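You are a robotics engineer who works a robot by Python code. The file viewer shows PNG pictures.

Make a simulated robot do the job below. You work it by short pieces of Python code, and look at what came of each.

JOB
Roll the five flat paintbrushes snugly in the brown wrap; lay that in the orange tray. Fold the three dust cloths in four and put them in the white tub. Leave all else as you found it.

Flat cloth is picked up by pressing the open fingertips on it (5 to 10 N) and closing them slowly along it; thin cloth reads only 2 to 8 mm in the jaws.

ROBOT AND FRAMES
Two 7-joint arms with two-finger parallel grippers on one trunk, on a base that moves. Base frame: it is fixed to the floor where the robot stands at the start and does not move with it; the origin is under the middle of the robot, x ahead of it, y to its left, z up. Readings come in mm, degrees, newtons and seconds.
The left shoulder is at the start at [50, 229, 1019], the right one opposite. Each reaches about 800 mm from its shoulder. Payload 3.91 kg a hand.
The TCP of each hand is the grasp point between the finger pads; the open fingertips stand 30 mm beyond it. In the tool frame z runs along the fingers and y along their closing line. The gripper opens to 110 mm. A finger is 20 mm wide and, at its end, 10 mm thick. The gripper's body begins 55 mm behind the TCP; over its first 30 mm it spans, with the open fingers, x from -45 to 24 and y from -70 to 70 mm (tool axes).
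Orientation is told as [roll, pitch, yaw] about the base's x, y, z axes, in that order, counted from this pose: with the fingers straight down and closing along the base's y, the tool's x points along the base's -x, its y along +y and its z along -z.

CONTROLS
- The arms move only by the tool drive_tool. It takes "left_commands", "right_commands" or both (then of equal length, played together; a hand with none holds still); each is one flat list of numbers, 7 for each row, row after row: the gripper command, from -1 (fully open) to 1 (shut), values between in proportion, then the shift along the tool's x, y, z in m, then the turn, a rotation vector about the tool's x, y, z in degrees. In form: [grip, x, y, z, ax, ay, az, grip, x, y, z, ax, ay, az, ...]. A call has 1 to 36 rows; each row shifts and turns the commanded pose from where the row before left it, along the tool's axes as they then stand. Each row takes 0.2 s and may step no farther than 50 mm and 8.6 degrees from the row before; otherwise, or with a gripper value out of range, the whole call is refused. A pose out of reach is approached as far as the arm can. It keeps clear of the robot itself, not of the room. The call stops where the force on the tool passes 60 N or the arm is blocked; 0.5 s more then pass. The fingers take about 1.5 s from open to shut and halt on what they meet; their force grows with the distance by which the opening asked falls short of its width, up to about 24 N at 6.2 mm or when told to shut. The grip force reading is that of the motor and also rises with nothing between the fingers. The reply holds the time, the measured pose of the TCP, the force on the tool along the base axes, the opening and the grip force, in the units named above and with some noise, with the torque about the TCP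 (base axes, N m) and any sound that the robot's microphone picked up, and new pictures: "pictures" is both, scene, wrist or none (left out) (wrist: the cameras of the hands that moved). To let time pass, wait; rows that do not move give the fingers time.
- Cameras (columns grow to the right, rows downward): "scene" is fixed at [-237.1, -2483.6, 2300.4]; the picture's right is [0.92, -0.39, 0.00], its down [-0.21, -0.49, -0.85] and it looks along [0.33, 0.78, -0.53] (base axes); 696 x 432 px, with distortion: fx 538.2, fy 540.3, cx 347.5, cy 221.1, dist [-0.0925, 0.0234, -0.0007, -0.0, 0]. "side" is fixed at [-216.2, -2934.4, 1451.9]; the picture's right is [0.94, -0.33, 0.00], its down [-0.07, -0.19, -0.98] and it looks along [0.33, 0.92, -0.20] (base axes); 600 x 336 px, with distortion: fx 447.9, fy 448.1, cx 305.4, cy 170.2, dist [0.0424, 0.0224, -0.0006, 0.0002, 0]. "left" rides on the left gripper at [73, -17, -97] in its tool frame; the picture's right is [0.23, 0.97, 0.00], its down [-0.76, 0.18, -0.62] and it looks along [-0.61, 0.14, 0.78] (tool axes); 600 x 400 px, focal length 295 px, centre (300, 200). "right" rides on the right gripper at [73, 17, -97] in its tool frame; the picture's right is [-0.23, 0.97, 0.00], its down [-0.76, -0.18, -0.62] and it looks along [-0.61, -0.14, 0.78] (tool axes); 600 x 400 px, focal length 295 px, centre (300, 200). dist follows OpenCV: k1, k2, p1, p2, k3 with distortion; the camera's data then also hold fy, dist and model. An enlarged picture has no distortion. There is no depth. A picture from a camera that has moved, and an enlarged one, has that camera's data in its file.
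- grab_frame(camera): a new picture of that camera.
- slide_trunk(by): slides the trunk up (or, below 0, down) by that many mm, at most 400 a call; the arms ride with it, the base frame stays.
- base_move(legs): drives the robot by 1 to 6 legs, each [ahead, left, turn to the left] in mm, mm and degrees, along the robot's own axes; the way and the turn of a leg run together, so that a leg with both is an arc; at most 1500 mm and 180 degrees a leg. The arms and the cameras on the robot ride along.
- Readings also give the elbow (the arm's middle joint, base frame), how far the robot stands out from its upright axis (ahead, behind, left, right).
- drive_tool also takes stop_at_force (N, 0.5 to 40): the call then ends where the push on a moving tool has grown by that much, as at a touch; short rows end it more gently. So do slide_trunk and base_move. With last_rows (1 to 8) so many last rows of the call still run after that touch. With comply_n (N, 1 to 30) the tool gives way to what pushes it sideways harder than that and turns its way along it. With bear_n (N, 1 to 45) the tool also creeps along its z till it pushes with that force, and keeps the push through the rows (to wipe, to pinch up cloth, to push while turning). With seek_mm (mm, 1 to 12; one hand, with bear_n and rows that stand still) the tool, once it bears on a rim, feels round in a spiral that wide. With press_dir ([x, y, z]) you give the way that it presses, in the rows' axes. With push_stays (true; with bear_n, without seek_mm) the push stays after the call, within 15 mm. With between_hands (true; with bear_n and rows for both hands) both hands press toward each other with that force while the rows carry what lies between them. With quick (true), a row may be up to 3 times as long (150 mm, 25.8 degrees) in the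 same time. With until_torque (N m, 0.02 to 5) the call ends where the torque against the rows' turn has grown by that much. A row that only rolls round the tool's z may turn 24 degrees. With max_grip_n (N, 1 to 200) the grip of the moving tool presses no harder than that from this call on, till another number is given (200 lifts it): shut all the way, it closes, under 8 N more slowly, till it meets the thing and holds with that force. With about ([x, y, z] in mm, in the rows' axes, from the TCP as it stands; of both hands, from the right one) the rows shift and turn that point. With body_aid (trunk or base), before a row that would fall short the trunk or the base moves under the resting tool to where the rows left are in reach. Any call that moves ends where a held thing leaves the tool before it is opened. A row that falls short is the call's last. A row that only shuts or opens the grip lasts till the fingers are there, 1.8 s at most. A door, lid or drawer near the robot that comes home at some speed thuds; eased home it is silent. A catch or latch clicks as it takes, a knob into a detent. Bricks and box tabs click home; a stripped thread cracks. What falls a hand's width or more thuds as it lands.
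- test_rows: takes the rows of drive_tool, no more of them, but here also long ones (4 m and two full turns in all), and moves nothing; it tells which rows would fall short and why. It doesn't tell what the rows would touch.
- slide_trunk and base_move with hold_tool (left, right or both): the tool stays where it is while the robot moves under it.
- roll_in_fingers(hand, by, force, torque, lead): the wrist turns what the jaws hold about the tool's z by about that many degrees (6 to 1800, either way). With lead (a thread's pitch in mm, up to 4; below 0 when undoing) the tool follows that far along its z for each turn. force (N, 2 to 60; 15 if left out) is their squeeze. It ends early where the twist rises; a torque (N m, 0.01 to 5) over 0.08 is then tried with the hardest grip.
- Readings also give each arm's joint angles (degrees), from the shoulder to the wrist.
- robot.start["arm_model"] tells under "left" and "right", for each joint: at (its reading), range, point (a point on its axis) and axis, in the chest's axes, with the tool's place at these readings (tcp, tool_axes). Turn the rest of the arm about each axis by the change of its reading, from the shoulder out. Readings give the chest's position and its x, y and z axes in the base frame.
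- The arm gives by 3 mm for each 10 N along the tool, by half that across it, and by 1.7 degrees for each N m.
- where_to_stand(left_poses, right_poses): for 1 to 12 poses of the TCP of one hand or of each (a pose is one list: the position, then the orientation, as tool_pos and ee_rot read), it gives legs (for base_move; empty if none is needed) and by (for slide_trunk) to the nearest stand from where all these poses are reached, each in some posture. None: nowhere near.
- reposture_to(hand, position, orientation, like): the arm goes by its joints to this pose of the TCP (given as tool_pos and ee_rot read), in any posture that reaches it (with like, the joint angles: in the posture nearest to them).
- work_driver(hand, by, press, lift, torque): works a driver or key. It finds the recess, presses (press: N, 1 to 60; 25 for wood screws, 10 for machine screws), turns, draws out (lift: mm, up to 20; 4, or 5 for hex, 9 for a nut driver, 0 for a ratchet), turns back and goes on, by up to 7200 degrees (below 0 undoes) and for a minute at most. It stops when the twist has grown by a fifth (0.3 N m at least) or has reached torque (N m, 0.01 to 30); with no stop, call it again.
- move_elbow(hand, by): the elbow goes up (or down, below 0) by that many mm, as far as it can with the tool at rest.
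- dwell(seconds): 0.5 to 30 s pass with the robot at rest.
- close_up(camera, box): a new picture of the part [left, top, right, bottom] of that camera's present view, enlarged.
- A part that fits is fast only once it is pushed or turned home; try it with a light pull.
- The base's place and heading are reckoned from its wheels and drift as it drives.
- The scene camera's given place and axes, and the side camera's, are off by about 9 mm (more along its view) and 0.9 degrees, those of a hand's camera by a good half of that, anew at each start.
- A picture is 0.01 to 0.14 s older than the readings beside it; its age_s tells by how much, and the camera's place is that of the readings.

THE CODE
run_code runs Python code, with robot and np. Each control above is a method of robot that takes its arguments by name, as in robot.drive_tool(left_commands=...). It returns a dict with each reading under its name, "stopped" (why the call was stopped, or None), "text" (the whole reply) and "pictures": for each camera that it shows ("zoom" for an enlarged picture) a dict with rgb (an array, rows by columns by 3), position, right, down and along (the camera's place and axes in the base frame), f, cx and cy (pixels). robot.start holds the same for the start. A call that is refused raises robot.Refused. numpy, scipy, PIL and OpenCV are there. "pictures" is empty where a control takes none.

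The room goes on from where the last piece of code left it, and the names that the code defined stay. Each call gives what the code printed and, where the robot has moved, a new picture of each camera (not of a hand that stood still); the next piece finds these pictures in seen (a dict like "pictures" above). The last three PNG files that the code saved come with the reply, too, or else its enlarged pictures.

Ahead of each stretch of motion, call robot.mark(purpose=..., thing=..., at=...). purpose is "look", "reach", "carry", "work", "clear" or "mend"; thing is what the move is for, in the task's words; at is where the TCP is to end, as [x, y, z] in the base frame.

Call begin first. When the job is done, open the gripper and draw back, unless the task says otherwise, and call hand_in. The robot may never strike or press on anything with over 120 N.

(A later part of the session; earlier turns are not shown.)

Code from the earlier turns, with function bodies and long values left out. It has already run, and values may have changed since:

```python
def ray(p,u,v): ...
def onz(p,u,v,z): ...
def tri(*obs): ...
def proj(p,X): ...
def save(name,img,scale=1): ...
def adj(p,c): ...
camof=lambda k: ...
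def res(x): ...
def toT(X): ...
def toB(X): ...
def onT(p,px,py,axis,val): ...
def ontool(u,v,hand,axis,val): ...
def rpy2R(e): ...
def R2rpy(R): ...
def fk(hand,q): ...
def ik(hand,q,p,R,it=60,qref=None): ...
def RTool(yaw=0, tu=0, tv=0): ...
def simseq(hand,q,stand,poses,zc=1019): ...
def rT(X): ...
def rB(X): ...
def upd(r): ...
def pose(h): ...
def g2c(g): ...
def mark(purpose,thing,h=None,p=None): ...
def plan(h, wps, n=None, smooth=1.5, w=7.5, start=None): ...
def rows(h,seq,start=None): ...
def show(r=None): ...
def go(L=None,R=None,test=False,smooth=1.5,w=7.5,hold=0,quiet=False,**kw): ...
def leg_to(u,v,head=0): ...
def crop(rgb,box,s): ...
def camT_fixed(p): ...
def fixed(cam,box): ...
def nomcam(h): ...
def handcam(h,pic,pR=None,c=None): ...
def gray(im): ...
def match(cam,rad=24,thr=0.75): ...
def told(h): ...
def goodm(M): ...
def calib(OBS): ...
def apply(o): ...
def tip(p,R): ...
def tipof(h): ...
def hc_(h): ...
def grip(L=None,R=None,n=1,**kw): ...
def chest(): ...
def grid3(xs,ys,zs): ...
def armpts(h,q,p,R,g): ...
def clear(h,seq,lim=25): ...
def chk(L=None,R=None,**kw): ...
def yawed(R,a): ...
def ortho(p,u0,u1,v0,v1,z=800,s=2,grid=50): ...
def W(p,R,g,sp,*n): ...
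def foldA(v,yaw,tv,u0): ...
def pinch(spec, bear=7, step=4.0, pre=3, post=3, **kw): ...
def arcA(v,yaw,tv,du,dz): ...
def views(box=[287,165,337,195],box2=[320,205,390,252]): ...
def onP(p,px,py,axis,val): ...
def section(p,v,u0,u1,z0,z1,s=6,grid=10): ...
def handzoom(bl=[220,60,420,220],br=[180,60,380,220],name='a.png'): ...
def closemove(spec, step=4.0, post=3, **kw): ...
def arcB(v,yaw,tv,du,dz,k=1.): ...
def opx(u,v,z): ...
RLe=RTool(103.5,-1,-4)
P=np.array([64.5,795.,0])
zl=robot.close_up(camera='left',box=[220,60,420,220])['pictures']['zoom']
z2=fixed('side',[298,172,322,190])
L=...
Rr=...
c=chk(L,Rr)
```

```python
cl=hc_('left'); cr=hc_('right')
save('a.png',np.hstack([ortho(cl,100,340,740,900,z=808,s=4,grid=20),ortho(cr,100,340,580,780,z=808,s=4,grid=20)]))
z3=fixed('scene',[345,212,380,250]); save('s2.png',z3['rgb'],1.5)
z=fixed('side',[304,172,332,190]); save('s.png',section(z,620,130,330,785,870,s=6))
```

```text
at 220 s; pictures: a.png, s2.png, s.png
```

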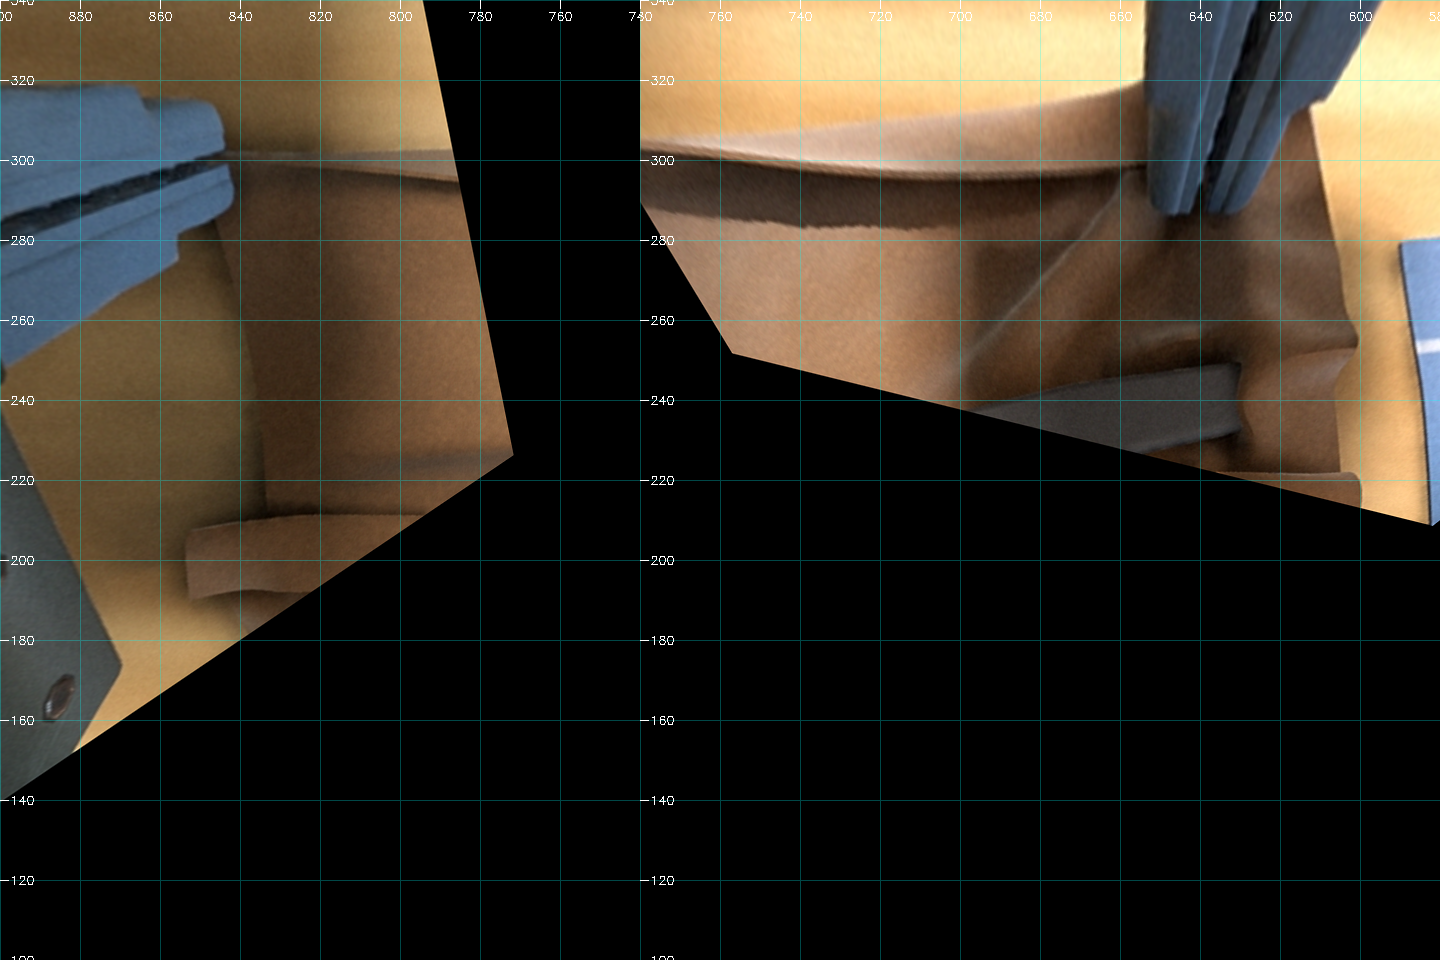

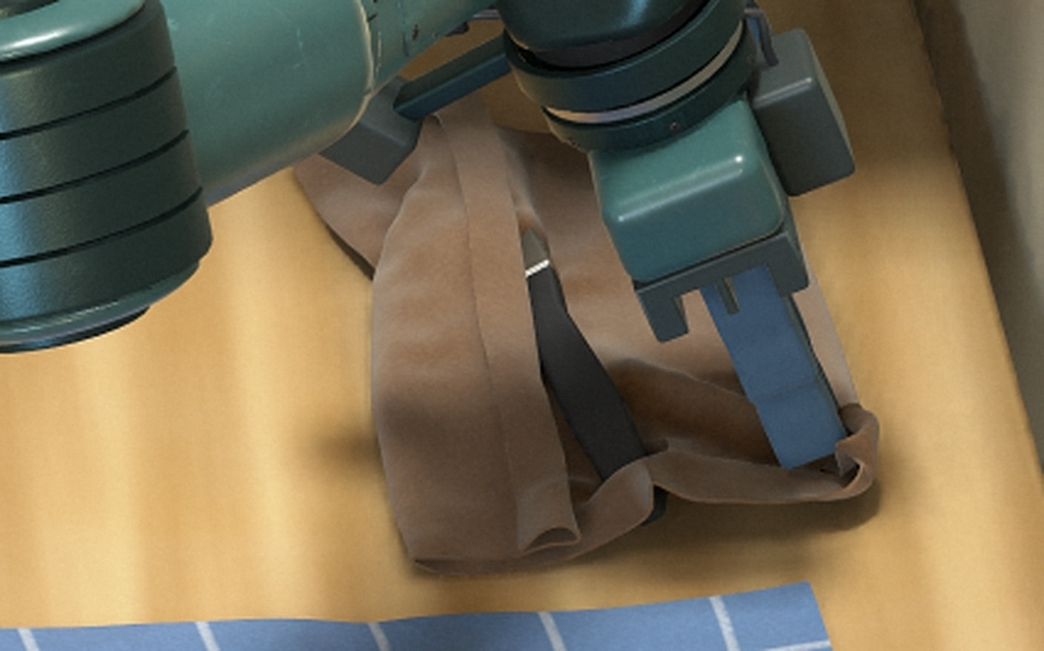

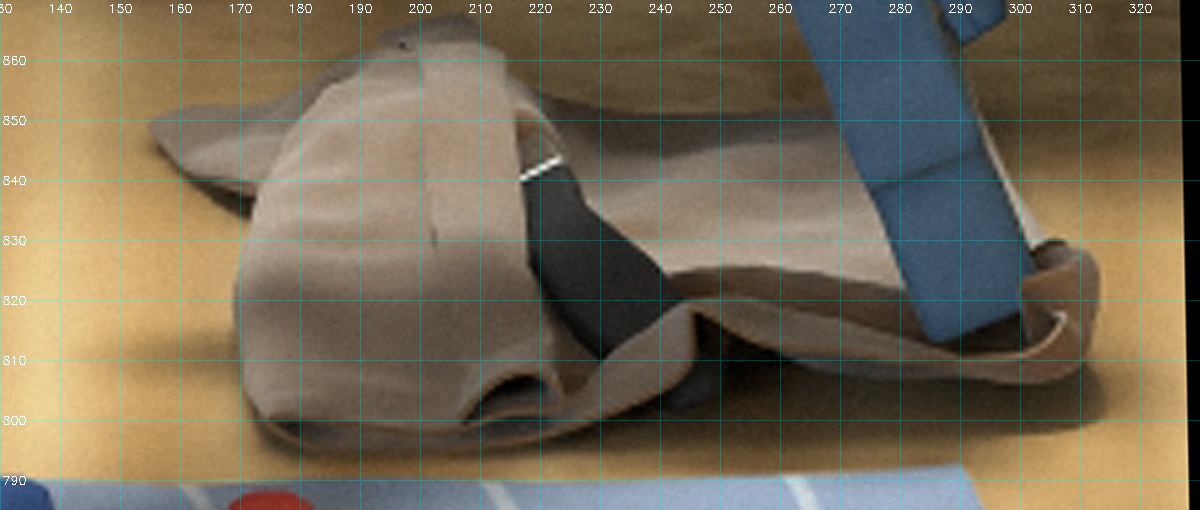

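```python
RLh=RTool(90,8,-6); RRh=RTool(-90,4,6)
L=[W((303,850,811),RTool(90,28,-5),16,6,3),W((298,852,830),RTool(90,28,-5),24,10),W((250,853,838),RTool(90,22,-6),30,16),W((201,852,828),RLh,32,12)]
Rr=[W((295,639,812),RTool(0,22,0),26,6,3),W((288,637,838),RTool(0,20,0),30,10),W((250,620,842),RTool(-45,12,3),30,16),W((213,604,828),RRh,30,12)]
c=chk(L,Rr)
if c>5:
    mark('mend','brown wrap','left',L[-1][0])
    go(L,Rr)
    cl=hc_('left'); cr=hc_('right')
    save('a.png',np.hstack([ortho(cl,120,340,740,900,z=808,s=4,grid=20),ortho(cr,120,340,560,760,z=806,s=4,grid=20)]))
    z3=fixed('scene',[345,212,380,250]); save('s2.png',z3['rgb'],1.5)
    z=fixed('side',[304,172,332,190]); save('s.png',section(z,603,130,330,785,870,s=6))
```

```text
20 rows every row is in reach
left clear {('wrist', 'shelf'): (10, 14), ('fore', 'shelf'): (17, 19)} ikerr 0 q end [ 95.  53. -92.  97. -88.  81. -46.]
right clear {} ikerr 0 q end [ 104.   14. -105.   79.  -76.   74.  -27.]
between hands (50, 'cam', 'cam', 14)
left [196.8 856.2 858.2] z [0.13, -0.1, -0.99] y [-0.99, -0.0, -0.13] gap 32.9 gf 0.0 F [ 0.2 -0.6 -0.1] elbow [ -57.6 1072.  1037. ] q [ 96.  53. -93.  97. -87.  82. -46.]
right [210.4 601.2 858. ] z [0.07, 0.1, -0.99] y [1.0, -0.0, 0.07] gap 28.8 gf 0.1 F [ 0.7  0.4 -0.1] elbow [  43.1  325.8 1088. ] q [ 104.   14. -106.   79.  -75.   74.  -27.]
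t 224.5 chest [-307.   607.  1017.2] stopped None
  > left joints allow a turn about the tool's z of: [120.0, -220.0]
  > right joints allow a turn about the tool's z of: [220.0, -140.0]
  > stops so far: 1
at 225 s; pictures: scene, right, left, side, a.png, s2.png, s.png
```

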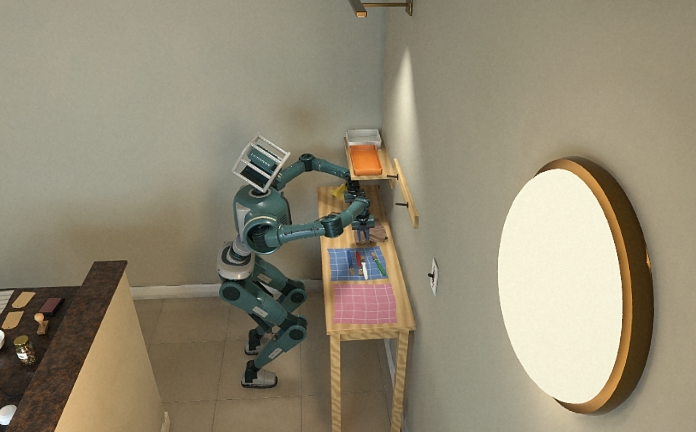

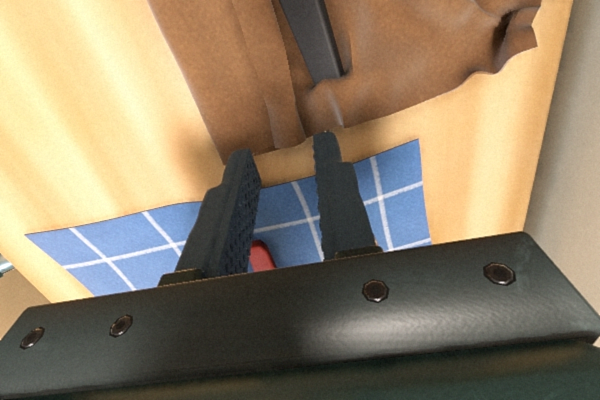

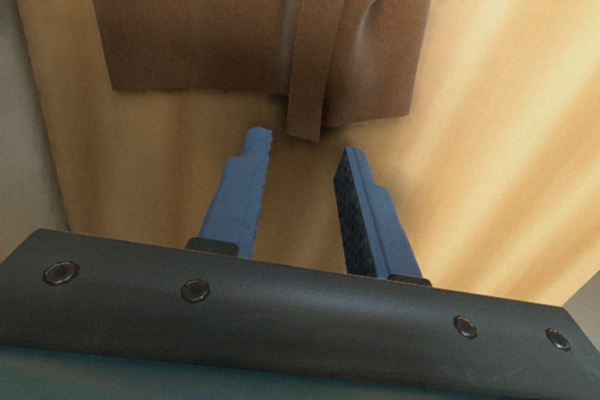

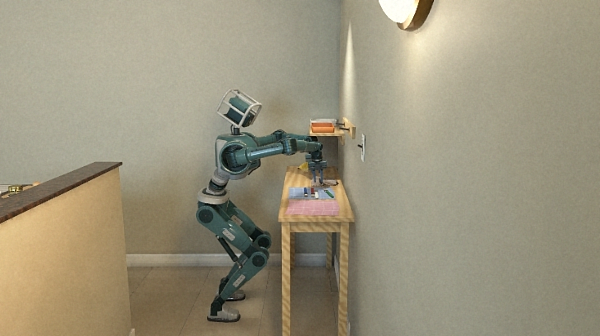

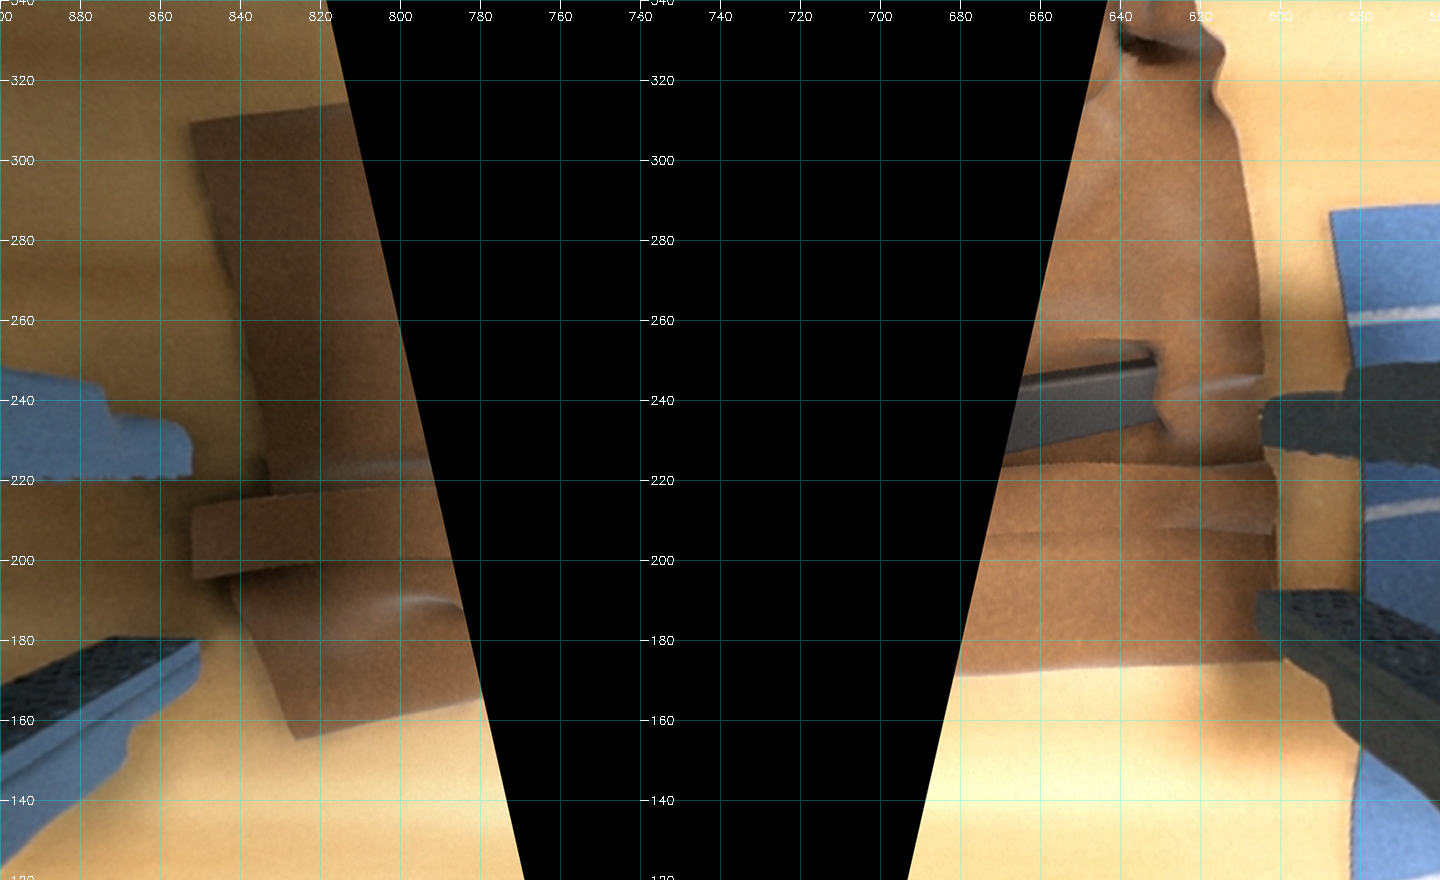

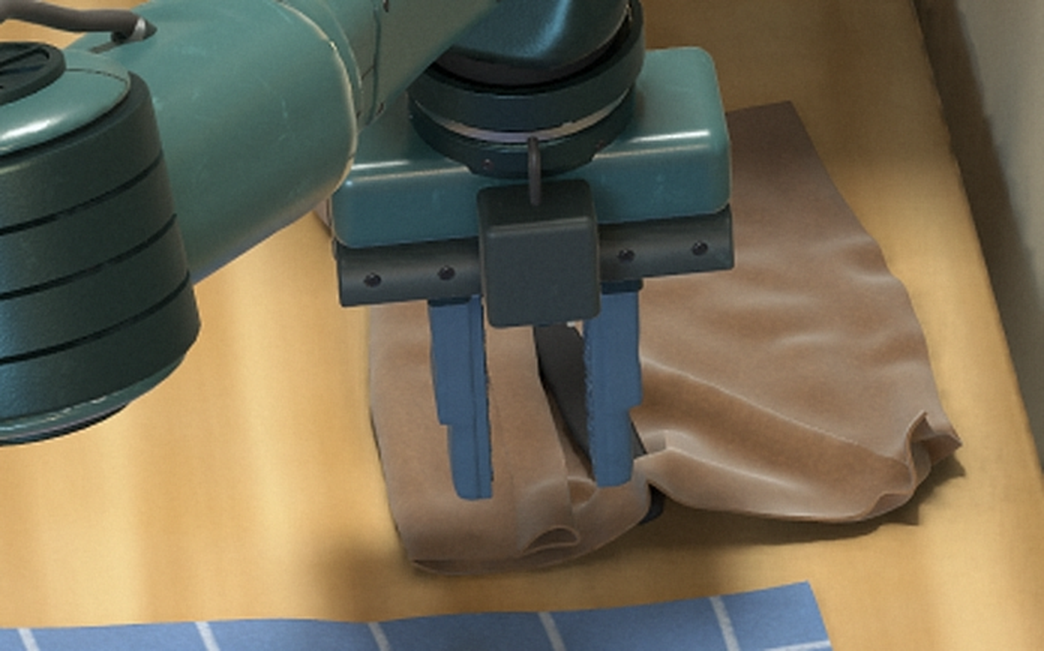

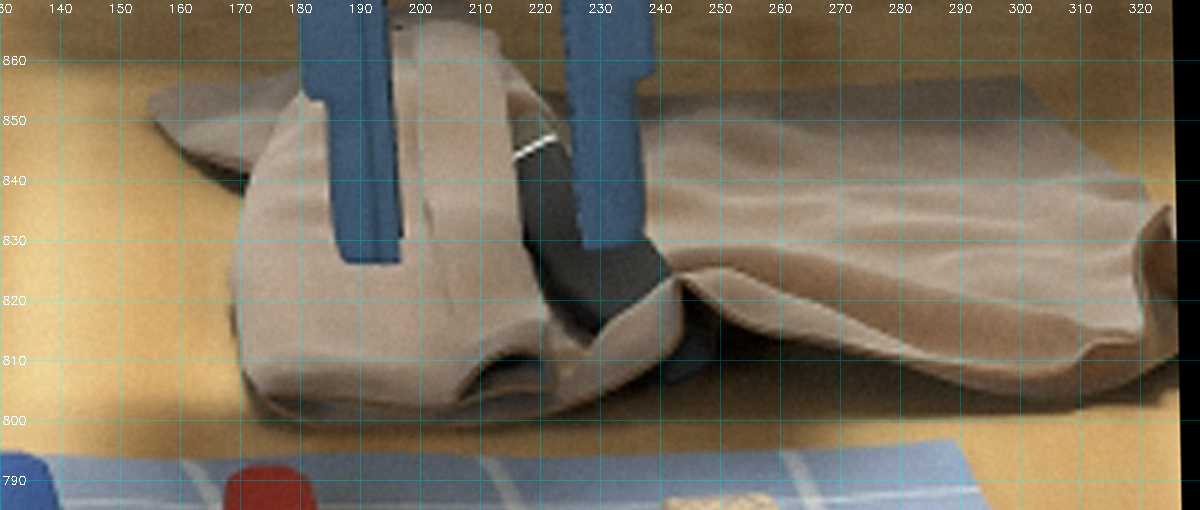

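```python
RLh=RTool(93,2,-5); RRh=RTool(-90,2,4)
L=[W((204,848,815),RLh,32,8),W((204,847,803.5),RLh,32,6)]
Rr=[W((214,597.5,815),RRh,25,8),W((214,597,802.5),RRh,25,6)]
c=chk(L,Rr)
if c>5:
    go(L,Rr,stop_at_force=6)
    closemove({'left':((0,0,0),0),'right':((0,0,0),0)},max_grip_n=15)
    handzoom()
    z=fixed('side',[304,172,332,190]); save('s.png',section(z,603,130,330,785,870,s=6))
```

```text
6 rows every row is in reach
left clear {('wrist', 'shelf'): (14, 0), ('fore', 'shelf'): (15, 0)} ikerr 0 q end [ 94.  48. -95.  91. -85.  83. -45.]
right clear {} ikerr 0 q end [ 102.   13. -107.   77.  -75.   74.  -29.]
between hands (59, 'cam', 'cam', 5)
left [202.6 848.9 832.8] z [0.04, -0.09, -1.0] y [-1.0, -0.05, -0.04] gap 32.9 gf 0.1 F [ 0.  -0.7 -0.1] elbow [ -39.5 1056.9 1029.1] q [ 93.  48. -94.  91. -86.  83. -45.]
right [212.6 594.1 832.6] z [0.03, 0.07, -1.0] y [1.0, -0.0, 0.03] gap 24.8 gf 0.0 F [ 0.4 -0.4  0.4] elbow [  46.5  331.3 1078.1] q [ 102.   13. -108.   77.  -74.   74.  -29.]
t 226.3 chest [-306.9  606.5 1017.9] stopped None
  > left joints allow a turn about the tool's z of: [120.0, -220.0]
  > right joints allow a turn about the tool's z of: [220.0, -140.0]
  > stops so far: 1
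left [202.8 850.  832.9] z [0.04, -0.09, -1.0] y [-1.0, -0.05, -0.04] gap 6.8 gf 13.3 F [ 0.1 -0.6  0. ] elbow [ -40.9 1057.3 1028.8] q [ 93.  48. -94.  91. -86.  83. -45.]
right [212.7 594.4 832.5] z [0.03, 0.07, -1.0] y [1.0, -0.0, 0.03] gap 2.5 gf 15.8 F [0.7 0.2 0.4] elbow [  46.5  331.3 1078.1] q [ 102.   13. -108.   77.  -74.   74.  -29.]
t 230.4 chest [-306.9  606.6 1017.9] stopped None
  > left joints allow a turn about the tool's z of: [120.0, -220.0]
  > right joints allow a turn about the tool's z of: [220.0, -140.0]
  > stops so far: 1
left tip [204.  847.3 803.1]
right tip [213.6 596.6 802.6]
at 230 s; pictures: scene, right, left, side, a.png, s.png
```

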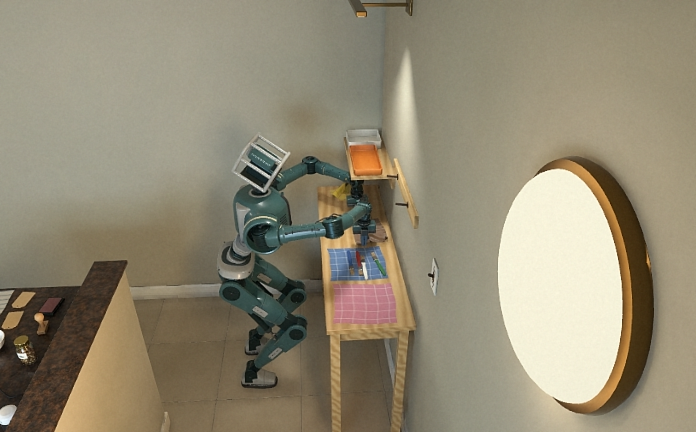

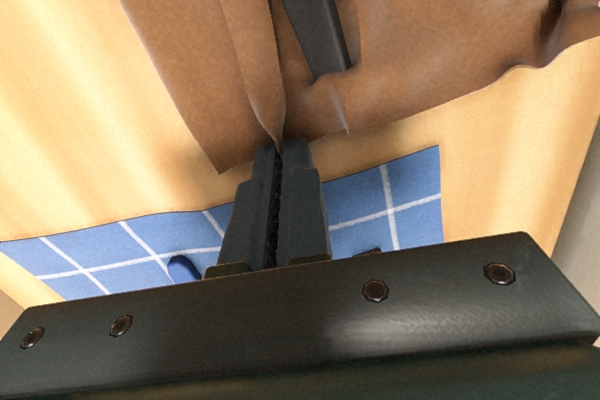

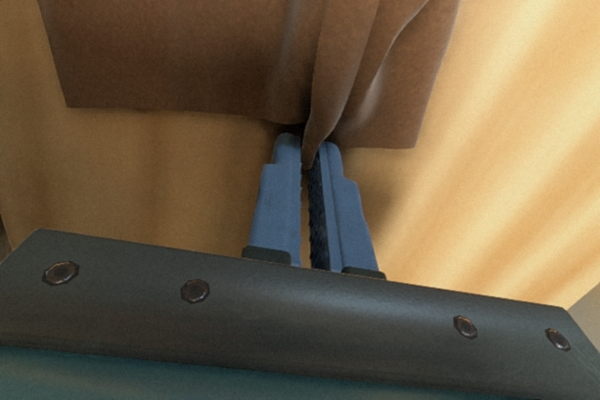

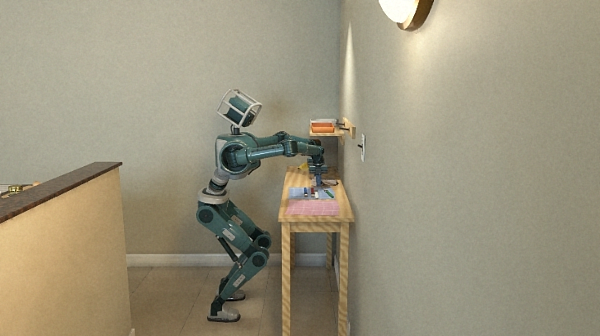

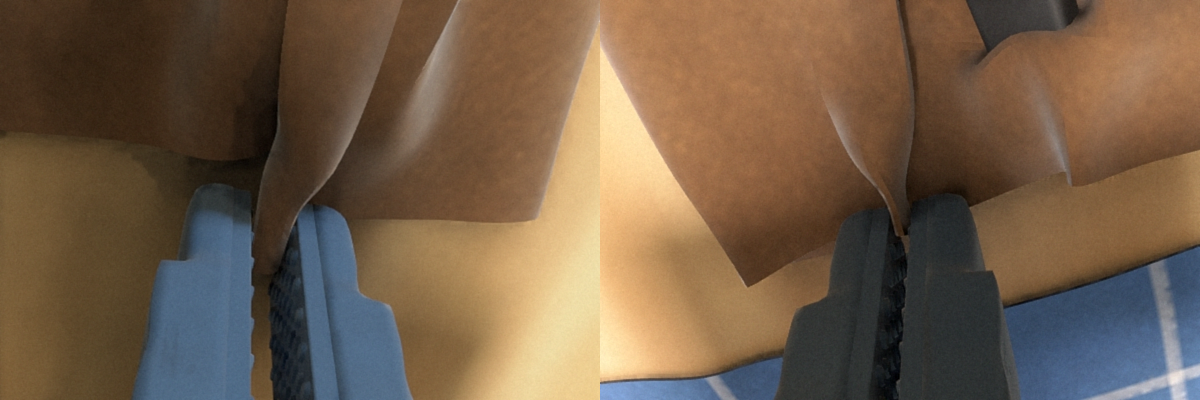

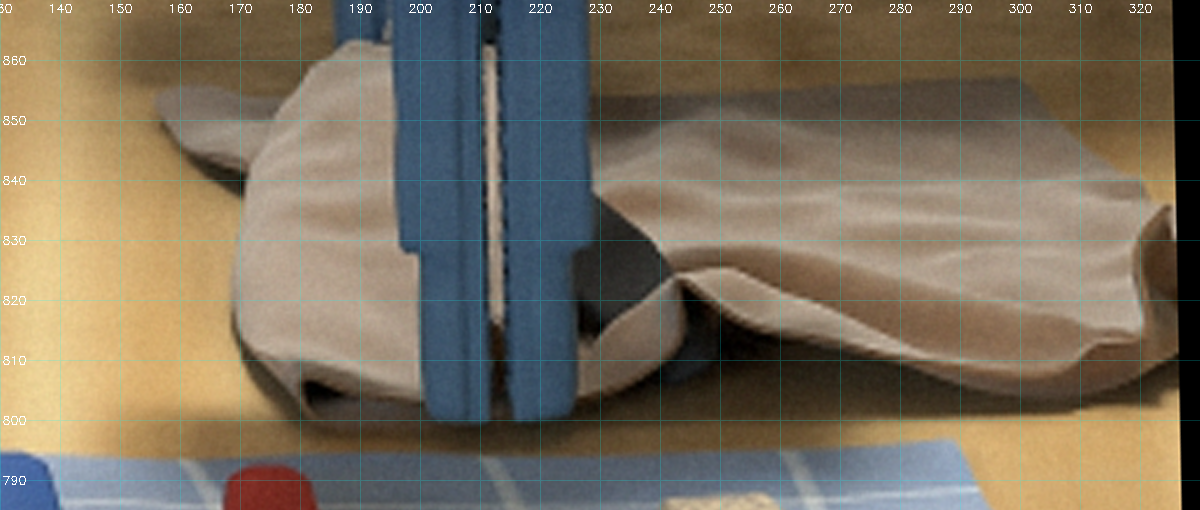

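```python
L=[W((201,847,816),RTool(93,4,-5),0,10),W((183,847,833),RTool(92,12,-5),0,12),W((155,848,838),RTool(91,16,-5),0,12),W((120,849,830),RTool(90,18,-5),0,12)]
Rr=[W((211,597.5,816),RTool(-90,4,4),0,10),W((193,598,833),RTool(-90,12,4),0,12),W((165,599,838),RTool(-90,16,4),0,12),W((130,600,830),RTool(-90,18,4),0,12)]
c=chk(L,Rr)
if c>5:
    mark('mend','brown wrap','left',L[-1][0])
    go(L,Rr)
    z=fixed('side',[288,165,330,195]); z3=fixed('scene',[320,205,390,275]); save('s.png',z['rgb'],1.5); save('s2.png',z3['rgb'],1.2)
```

```text
11 rows every row is in reach
left clear {('fore', 'shelf'): (21, 2), ('wrist', 'shelf'): (7, 4)} ikerr 0 q end [ 97.  67. -94. 126. -99.  77. -31.]
right clear {} ikerr 0 q end [ 114.   18. -111.  111.  -92.   66.    3.]
between hands (57, 'cam', 'cam', 4)
left [111.7 851.3 859.1] z [0.3, -0.09, -0.95] y [-0.95, 0.0, -0.3] gap 6.2 gf 13.5 F [-0.  -0.5 -0.3] elbow [-122.5 1114.3 1036.8] q [ 98.  67. -95. 125. -98.  76. -32.]
right [121.1 597.1 858.4] z [0.3, 0.07, -0.95] y [0.95, 0.0, 0.3] gap 2.5 gf 15.2 F [ 0.8 -0.1  0.2] elbow [  22.3  299.8 1135. ] q [ 114.   18. -111.  111.  -91.   66.    2.]
t 233.1 chest [-306.9  606.6 1017.9] stopped None
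  > left joints allow a turn about the tool's z of: [140.0, -200.0]
  > right joints allow a turn about the tool's z of: [170.0, -170.0]
  > stops so far: 1
at 233 s; pictures: scene, right, left, side, s.png, s2.png
```

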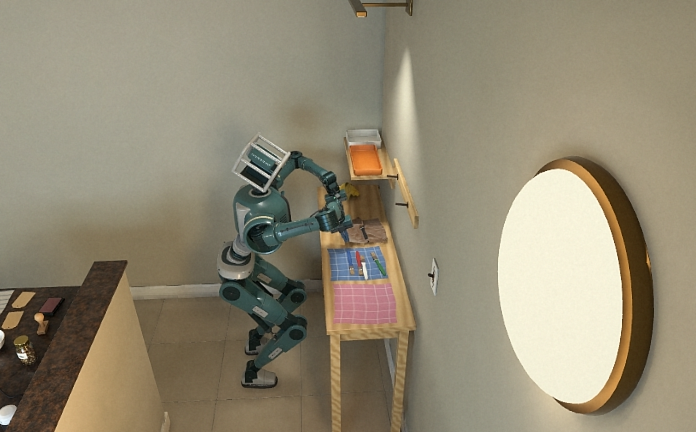

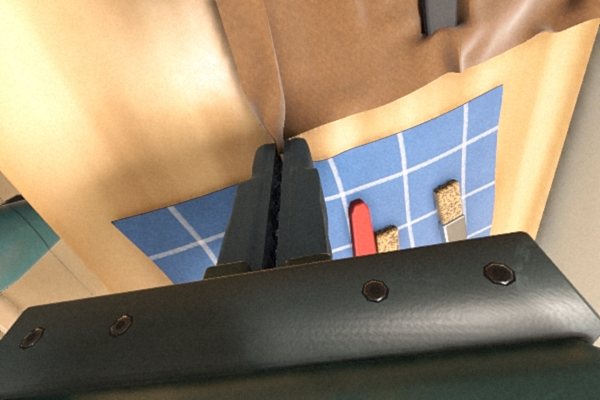

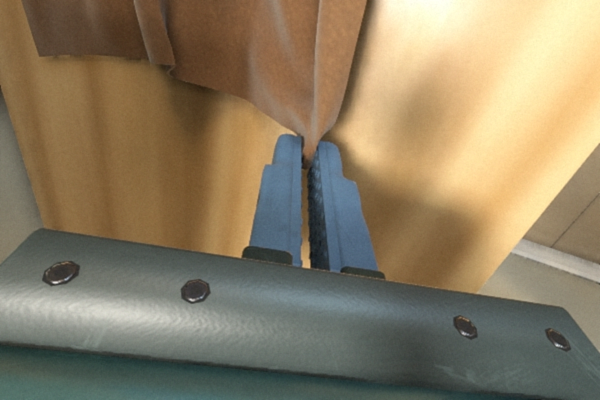

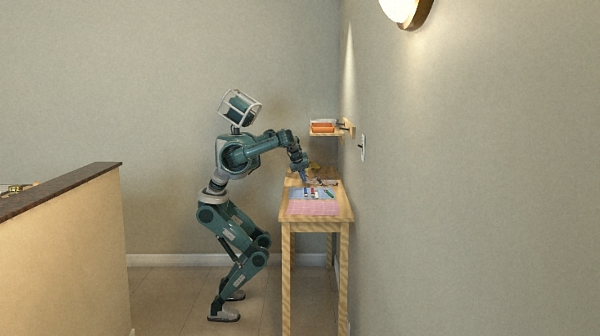

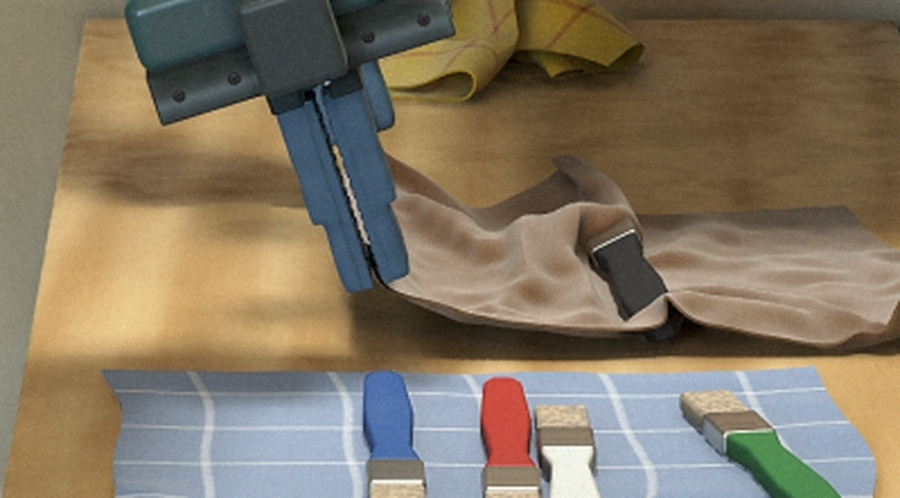

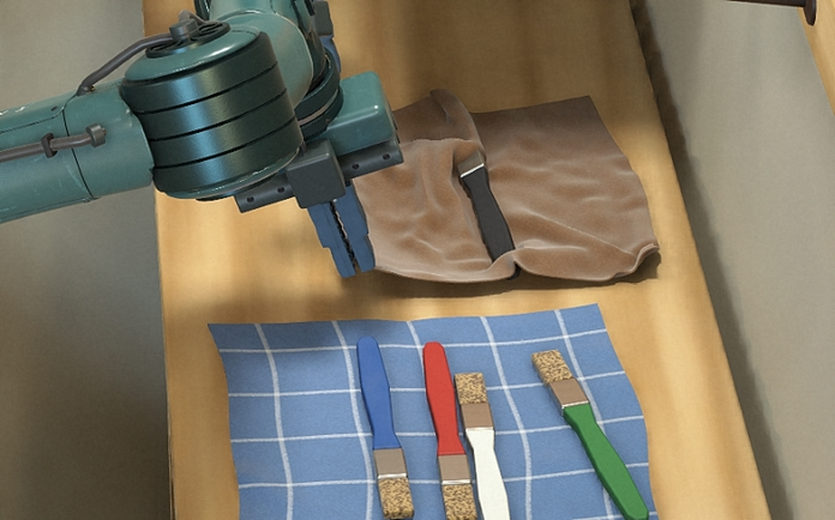

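```python
L=[W((90,851,817),RTool(90,18,-5),0,12),W((65,853,810),RTool(90,18,-5),0,10),W((52,854,807),RTool(90,16,-5),0,8)]
Rr=[W((100,602,817),RTool(-90,18,4),0,12),W((75,604,809),RTool(-90,18,4),0,10),W((60,605,806),RTool(-90,16,4),0,8)]
c=chk(L,Rr)
if c>5:
    mark('mend','brown wrap','left',L[-1][0])
    go(L,Rr)
    z=fixed('side',[288,165,330,195]); z3=fixed('scene',[330,210,380,255]); save('s.png',z['rgb'],1.5); save('s2.png',z3['rgb'],1.5)
    cl=hc_('left'); cr=hc_('right')
    save('a.png',np.hstack([ortho(cl,20,320,740,900,z=806,s=3.3,grid=20),ortho(cr,20,320,560,760,z=806,s=3.3,grid=20)]))
```

```text
9 rows every row is in reach
left clear {} ikerr 0 q end [  97.   76.  -97.  138. -102.   76.  -27.]
right clear {} ikerr 0 q end [ 114.   16. -112.  122.  -95.   66.   17.]
between hands (57, 'cam', 'cam', 8)
left [ 43.3 856.5 835.7] z [0.28, -0.09, -0.96] y [-0.96, 0.0, -0.28] gap 6.2 gf 14.0 F [ 0.3 -0.9 -0.3] elbow [-166.9 1133.  1025. ] q [  95.   76.  -96.  139. -102.   76.  -27.]
right [ 51.5 603.5 834. ] z [0.28, 0.07, -0.96] y [0.96, -0.0, 0.28] gap 2.5 gf 15.0 F [0.5 0.3 0.3] elbow [  25.4  315.8 1135.8] q [ 114.   15. -112.  122.  -95.   66.   17.]
t 235.4 chest [-306.9  606.6 1017.7] stopped None
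  > left joints allow a turn about the tool's z of: [140.0, -200.0]
  > right joints allow a turn about the tool's z of: [160.0, -190.0]
  > stops so far: 1
at 235 s; pictures: scene, right, left, side, s.png, s2.png, a.png
```

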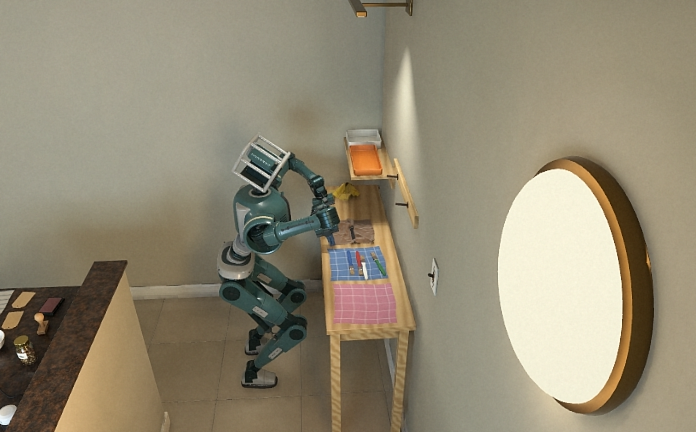

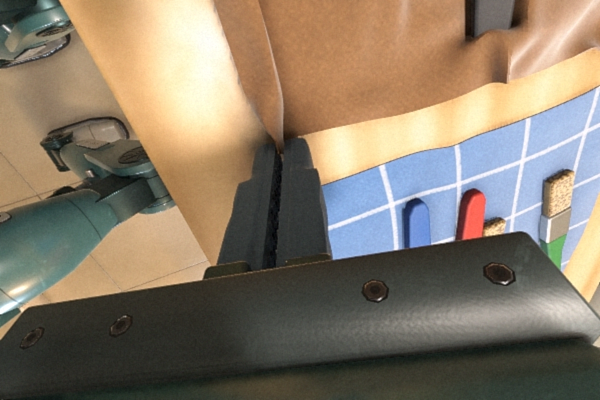

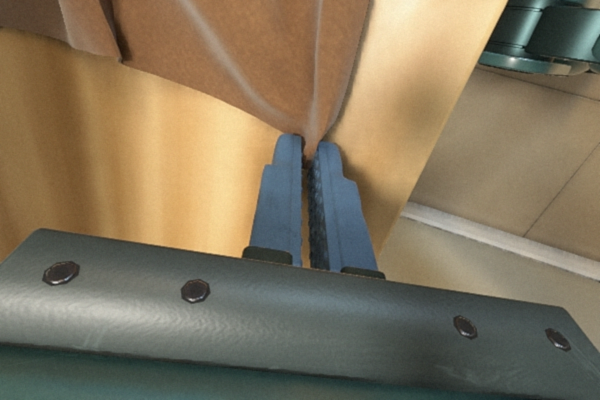

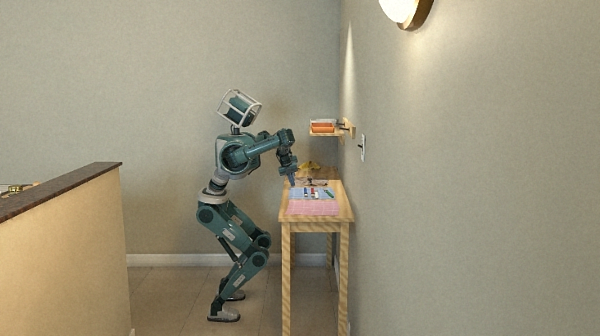

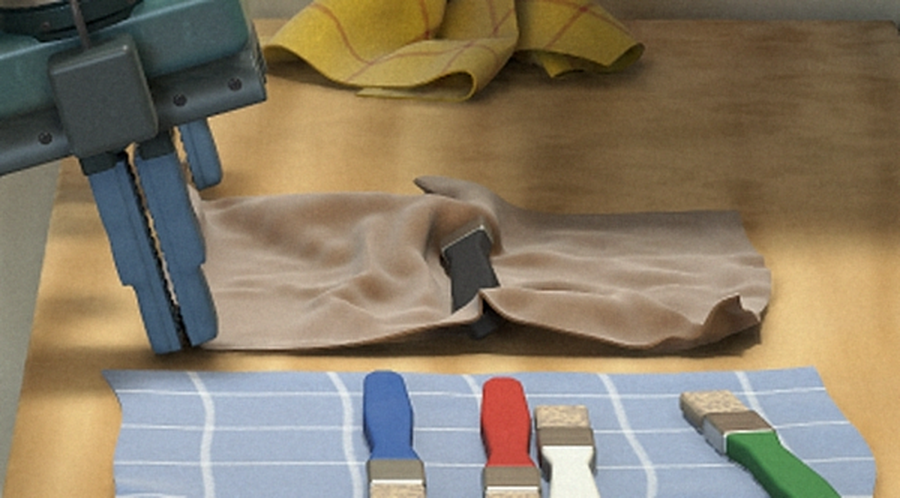

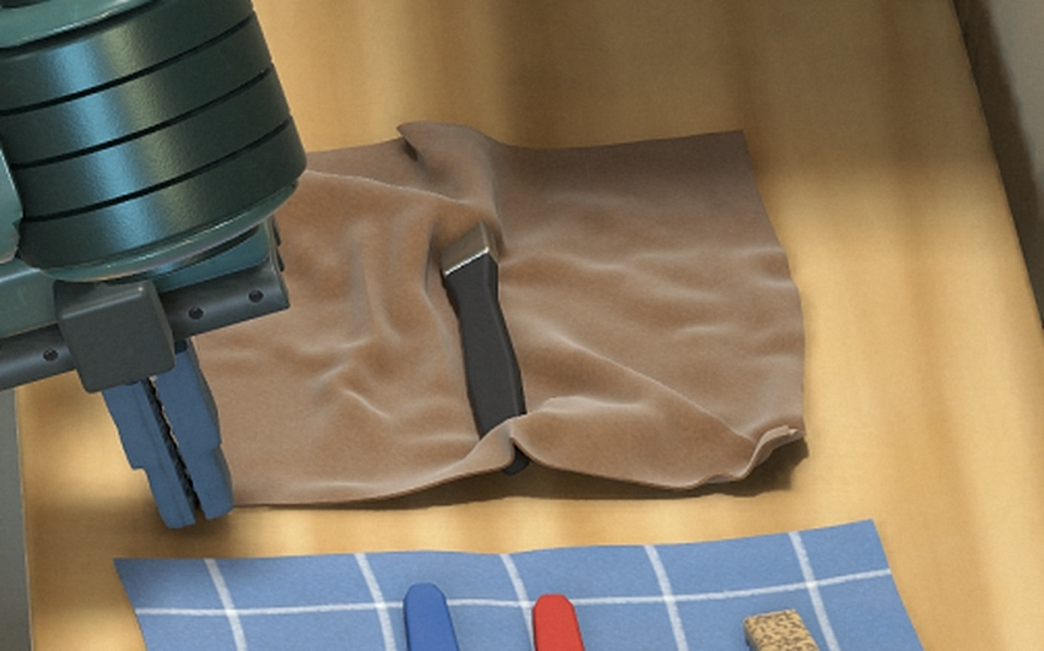

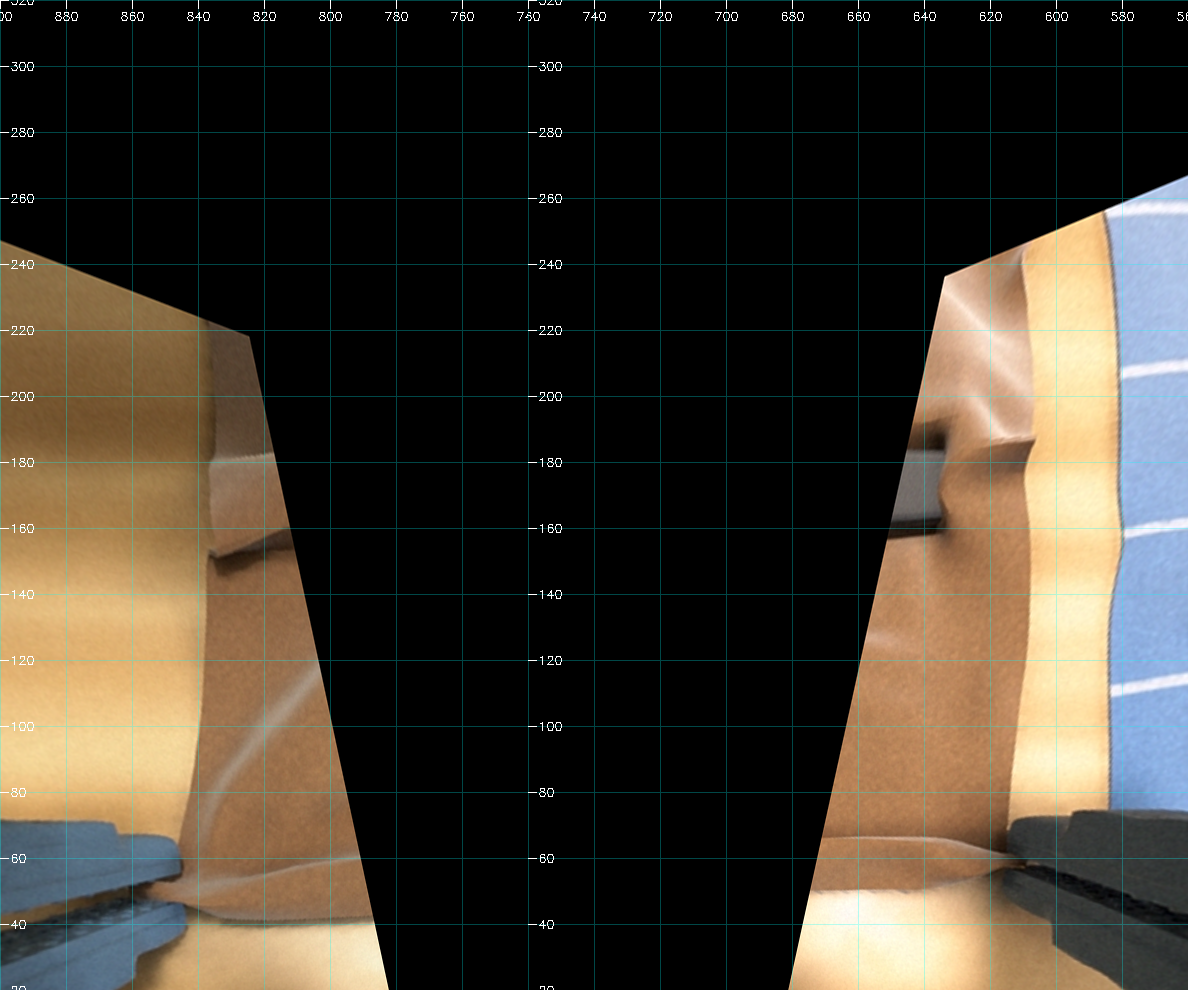

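```python
RLn=RTool(90,3,-17); RRp=RTool(-90,0,17)
L=[W((47,854,808),RTool(90,14,-5),24,5,3),W((47,853,828),RTool(90,12,-6),30,10),W((110,800,836),RTool(90,8,-12),32,22),W((168,748,828),RLn,32,14)]
Rr=[W((55,605,807),RTool(-90,14,4),22,5,3),W((55,605,828),RTool(-90,12,5),30,10),W((110,609,836),RTool(-90,6,11),55,22),W((172,615,830),RRp,72,14)]
c=chk(L,Rr)
if c>5:
    mark('mend','black paintbrush','left',L[-1][0])
    go(L,Rr)
    cl=hc_('left'); cr=hc_('right')
    save('a.png',np.hstack([ortho(cl,100,240,660,820,z=810,s=4.5,grid=20),ortho(cr,100,240,580,720,z=808,s=4.5,grid=20)]))
    zl,zr=handzoom([180,20,420,200],[150,20,450,245],'b.png') if False else (None,None)
    z=fixed('side',[298,172,322,190]); save('s.png',section(z,740,100,240,785,870,s=7))
```

```text
16 rows every row is in reach
left clear {('wrist', 'shelf'): (18, 11)} ikerr 0 q end [ 94.  46. -92. 102. -80.  75. -37.]
right clear {} ikerr 0 q end [ 103.   22. -103.   90.  -71.   66.  -25.]
between hands (6, 'cam', 'cam', 15)
left [167.2 756.6 856.6] z [0.06, -0.29, -0.95] y [-1.0, -0.01, -0.06] gap 29.8 gf 0.0 F [ 0.  -0.6 -0.1] elbow [ -33.2 1049.4 1032. ] q [ 94.  46. -92. 102. -80.  75. -36.]
right [171.4 606.  858.9] z [-0.0, 0.29, -0.96] y [1.0, 0.0, 0.0] gap 71.0 gf 0.1 F [0.3 0.  0.3] elbow [  35.3  283.4 1075. ] q [ 102.   22. -102.   90.  -72.   67.  -25.]
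t 239.2 chest [-306.9  606.6 1017.4] stopped None
  > left joints allow a turn about the tool's z of: [130.0, -210.0]
  > right joints allow a turn about the tool's z of: [230.0, -150.0]
  > stops so far: 1
at 239 s; pictures: scene, right, left, side, a.png, s.png
```

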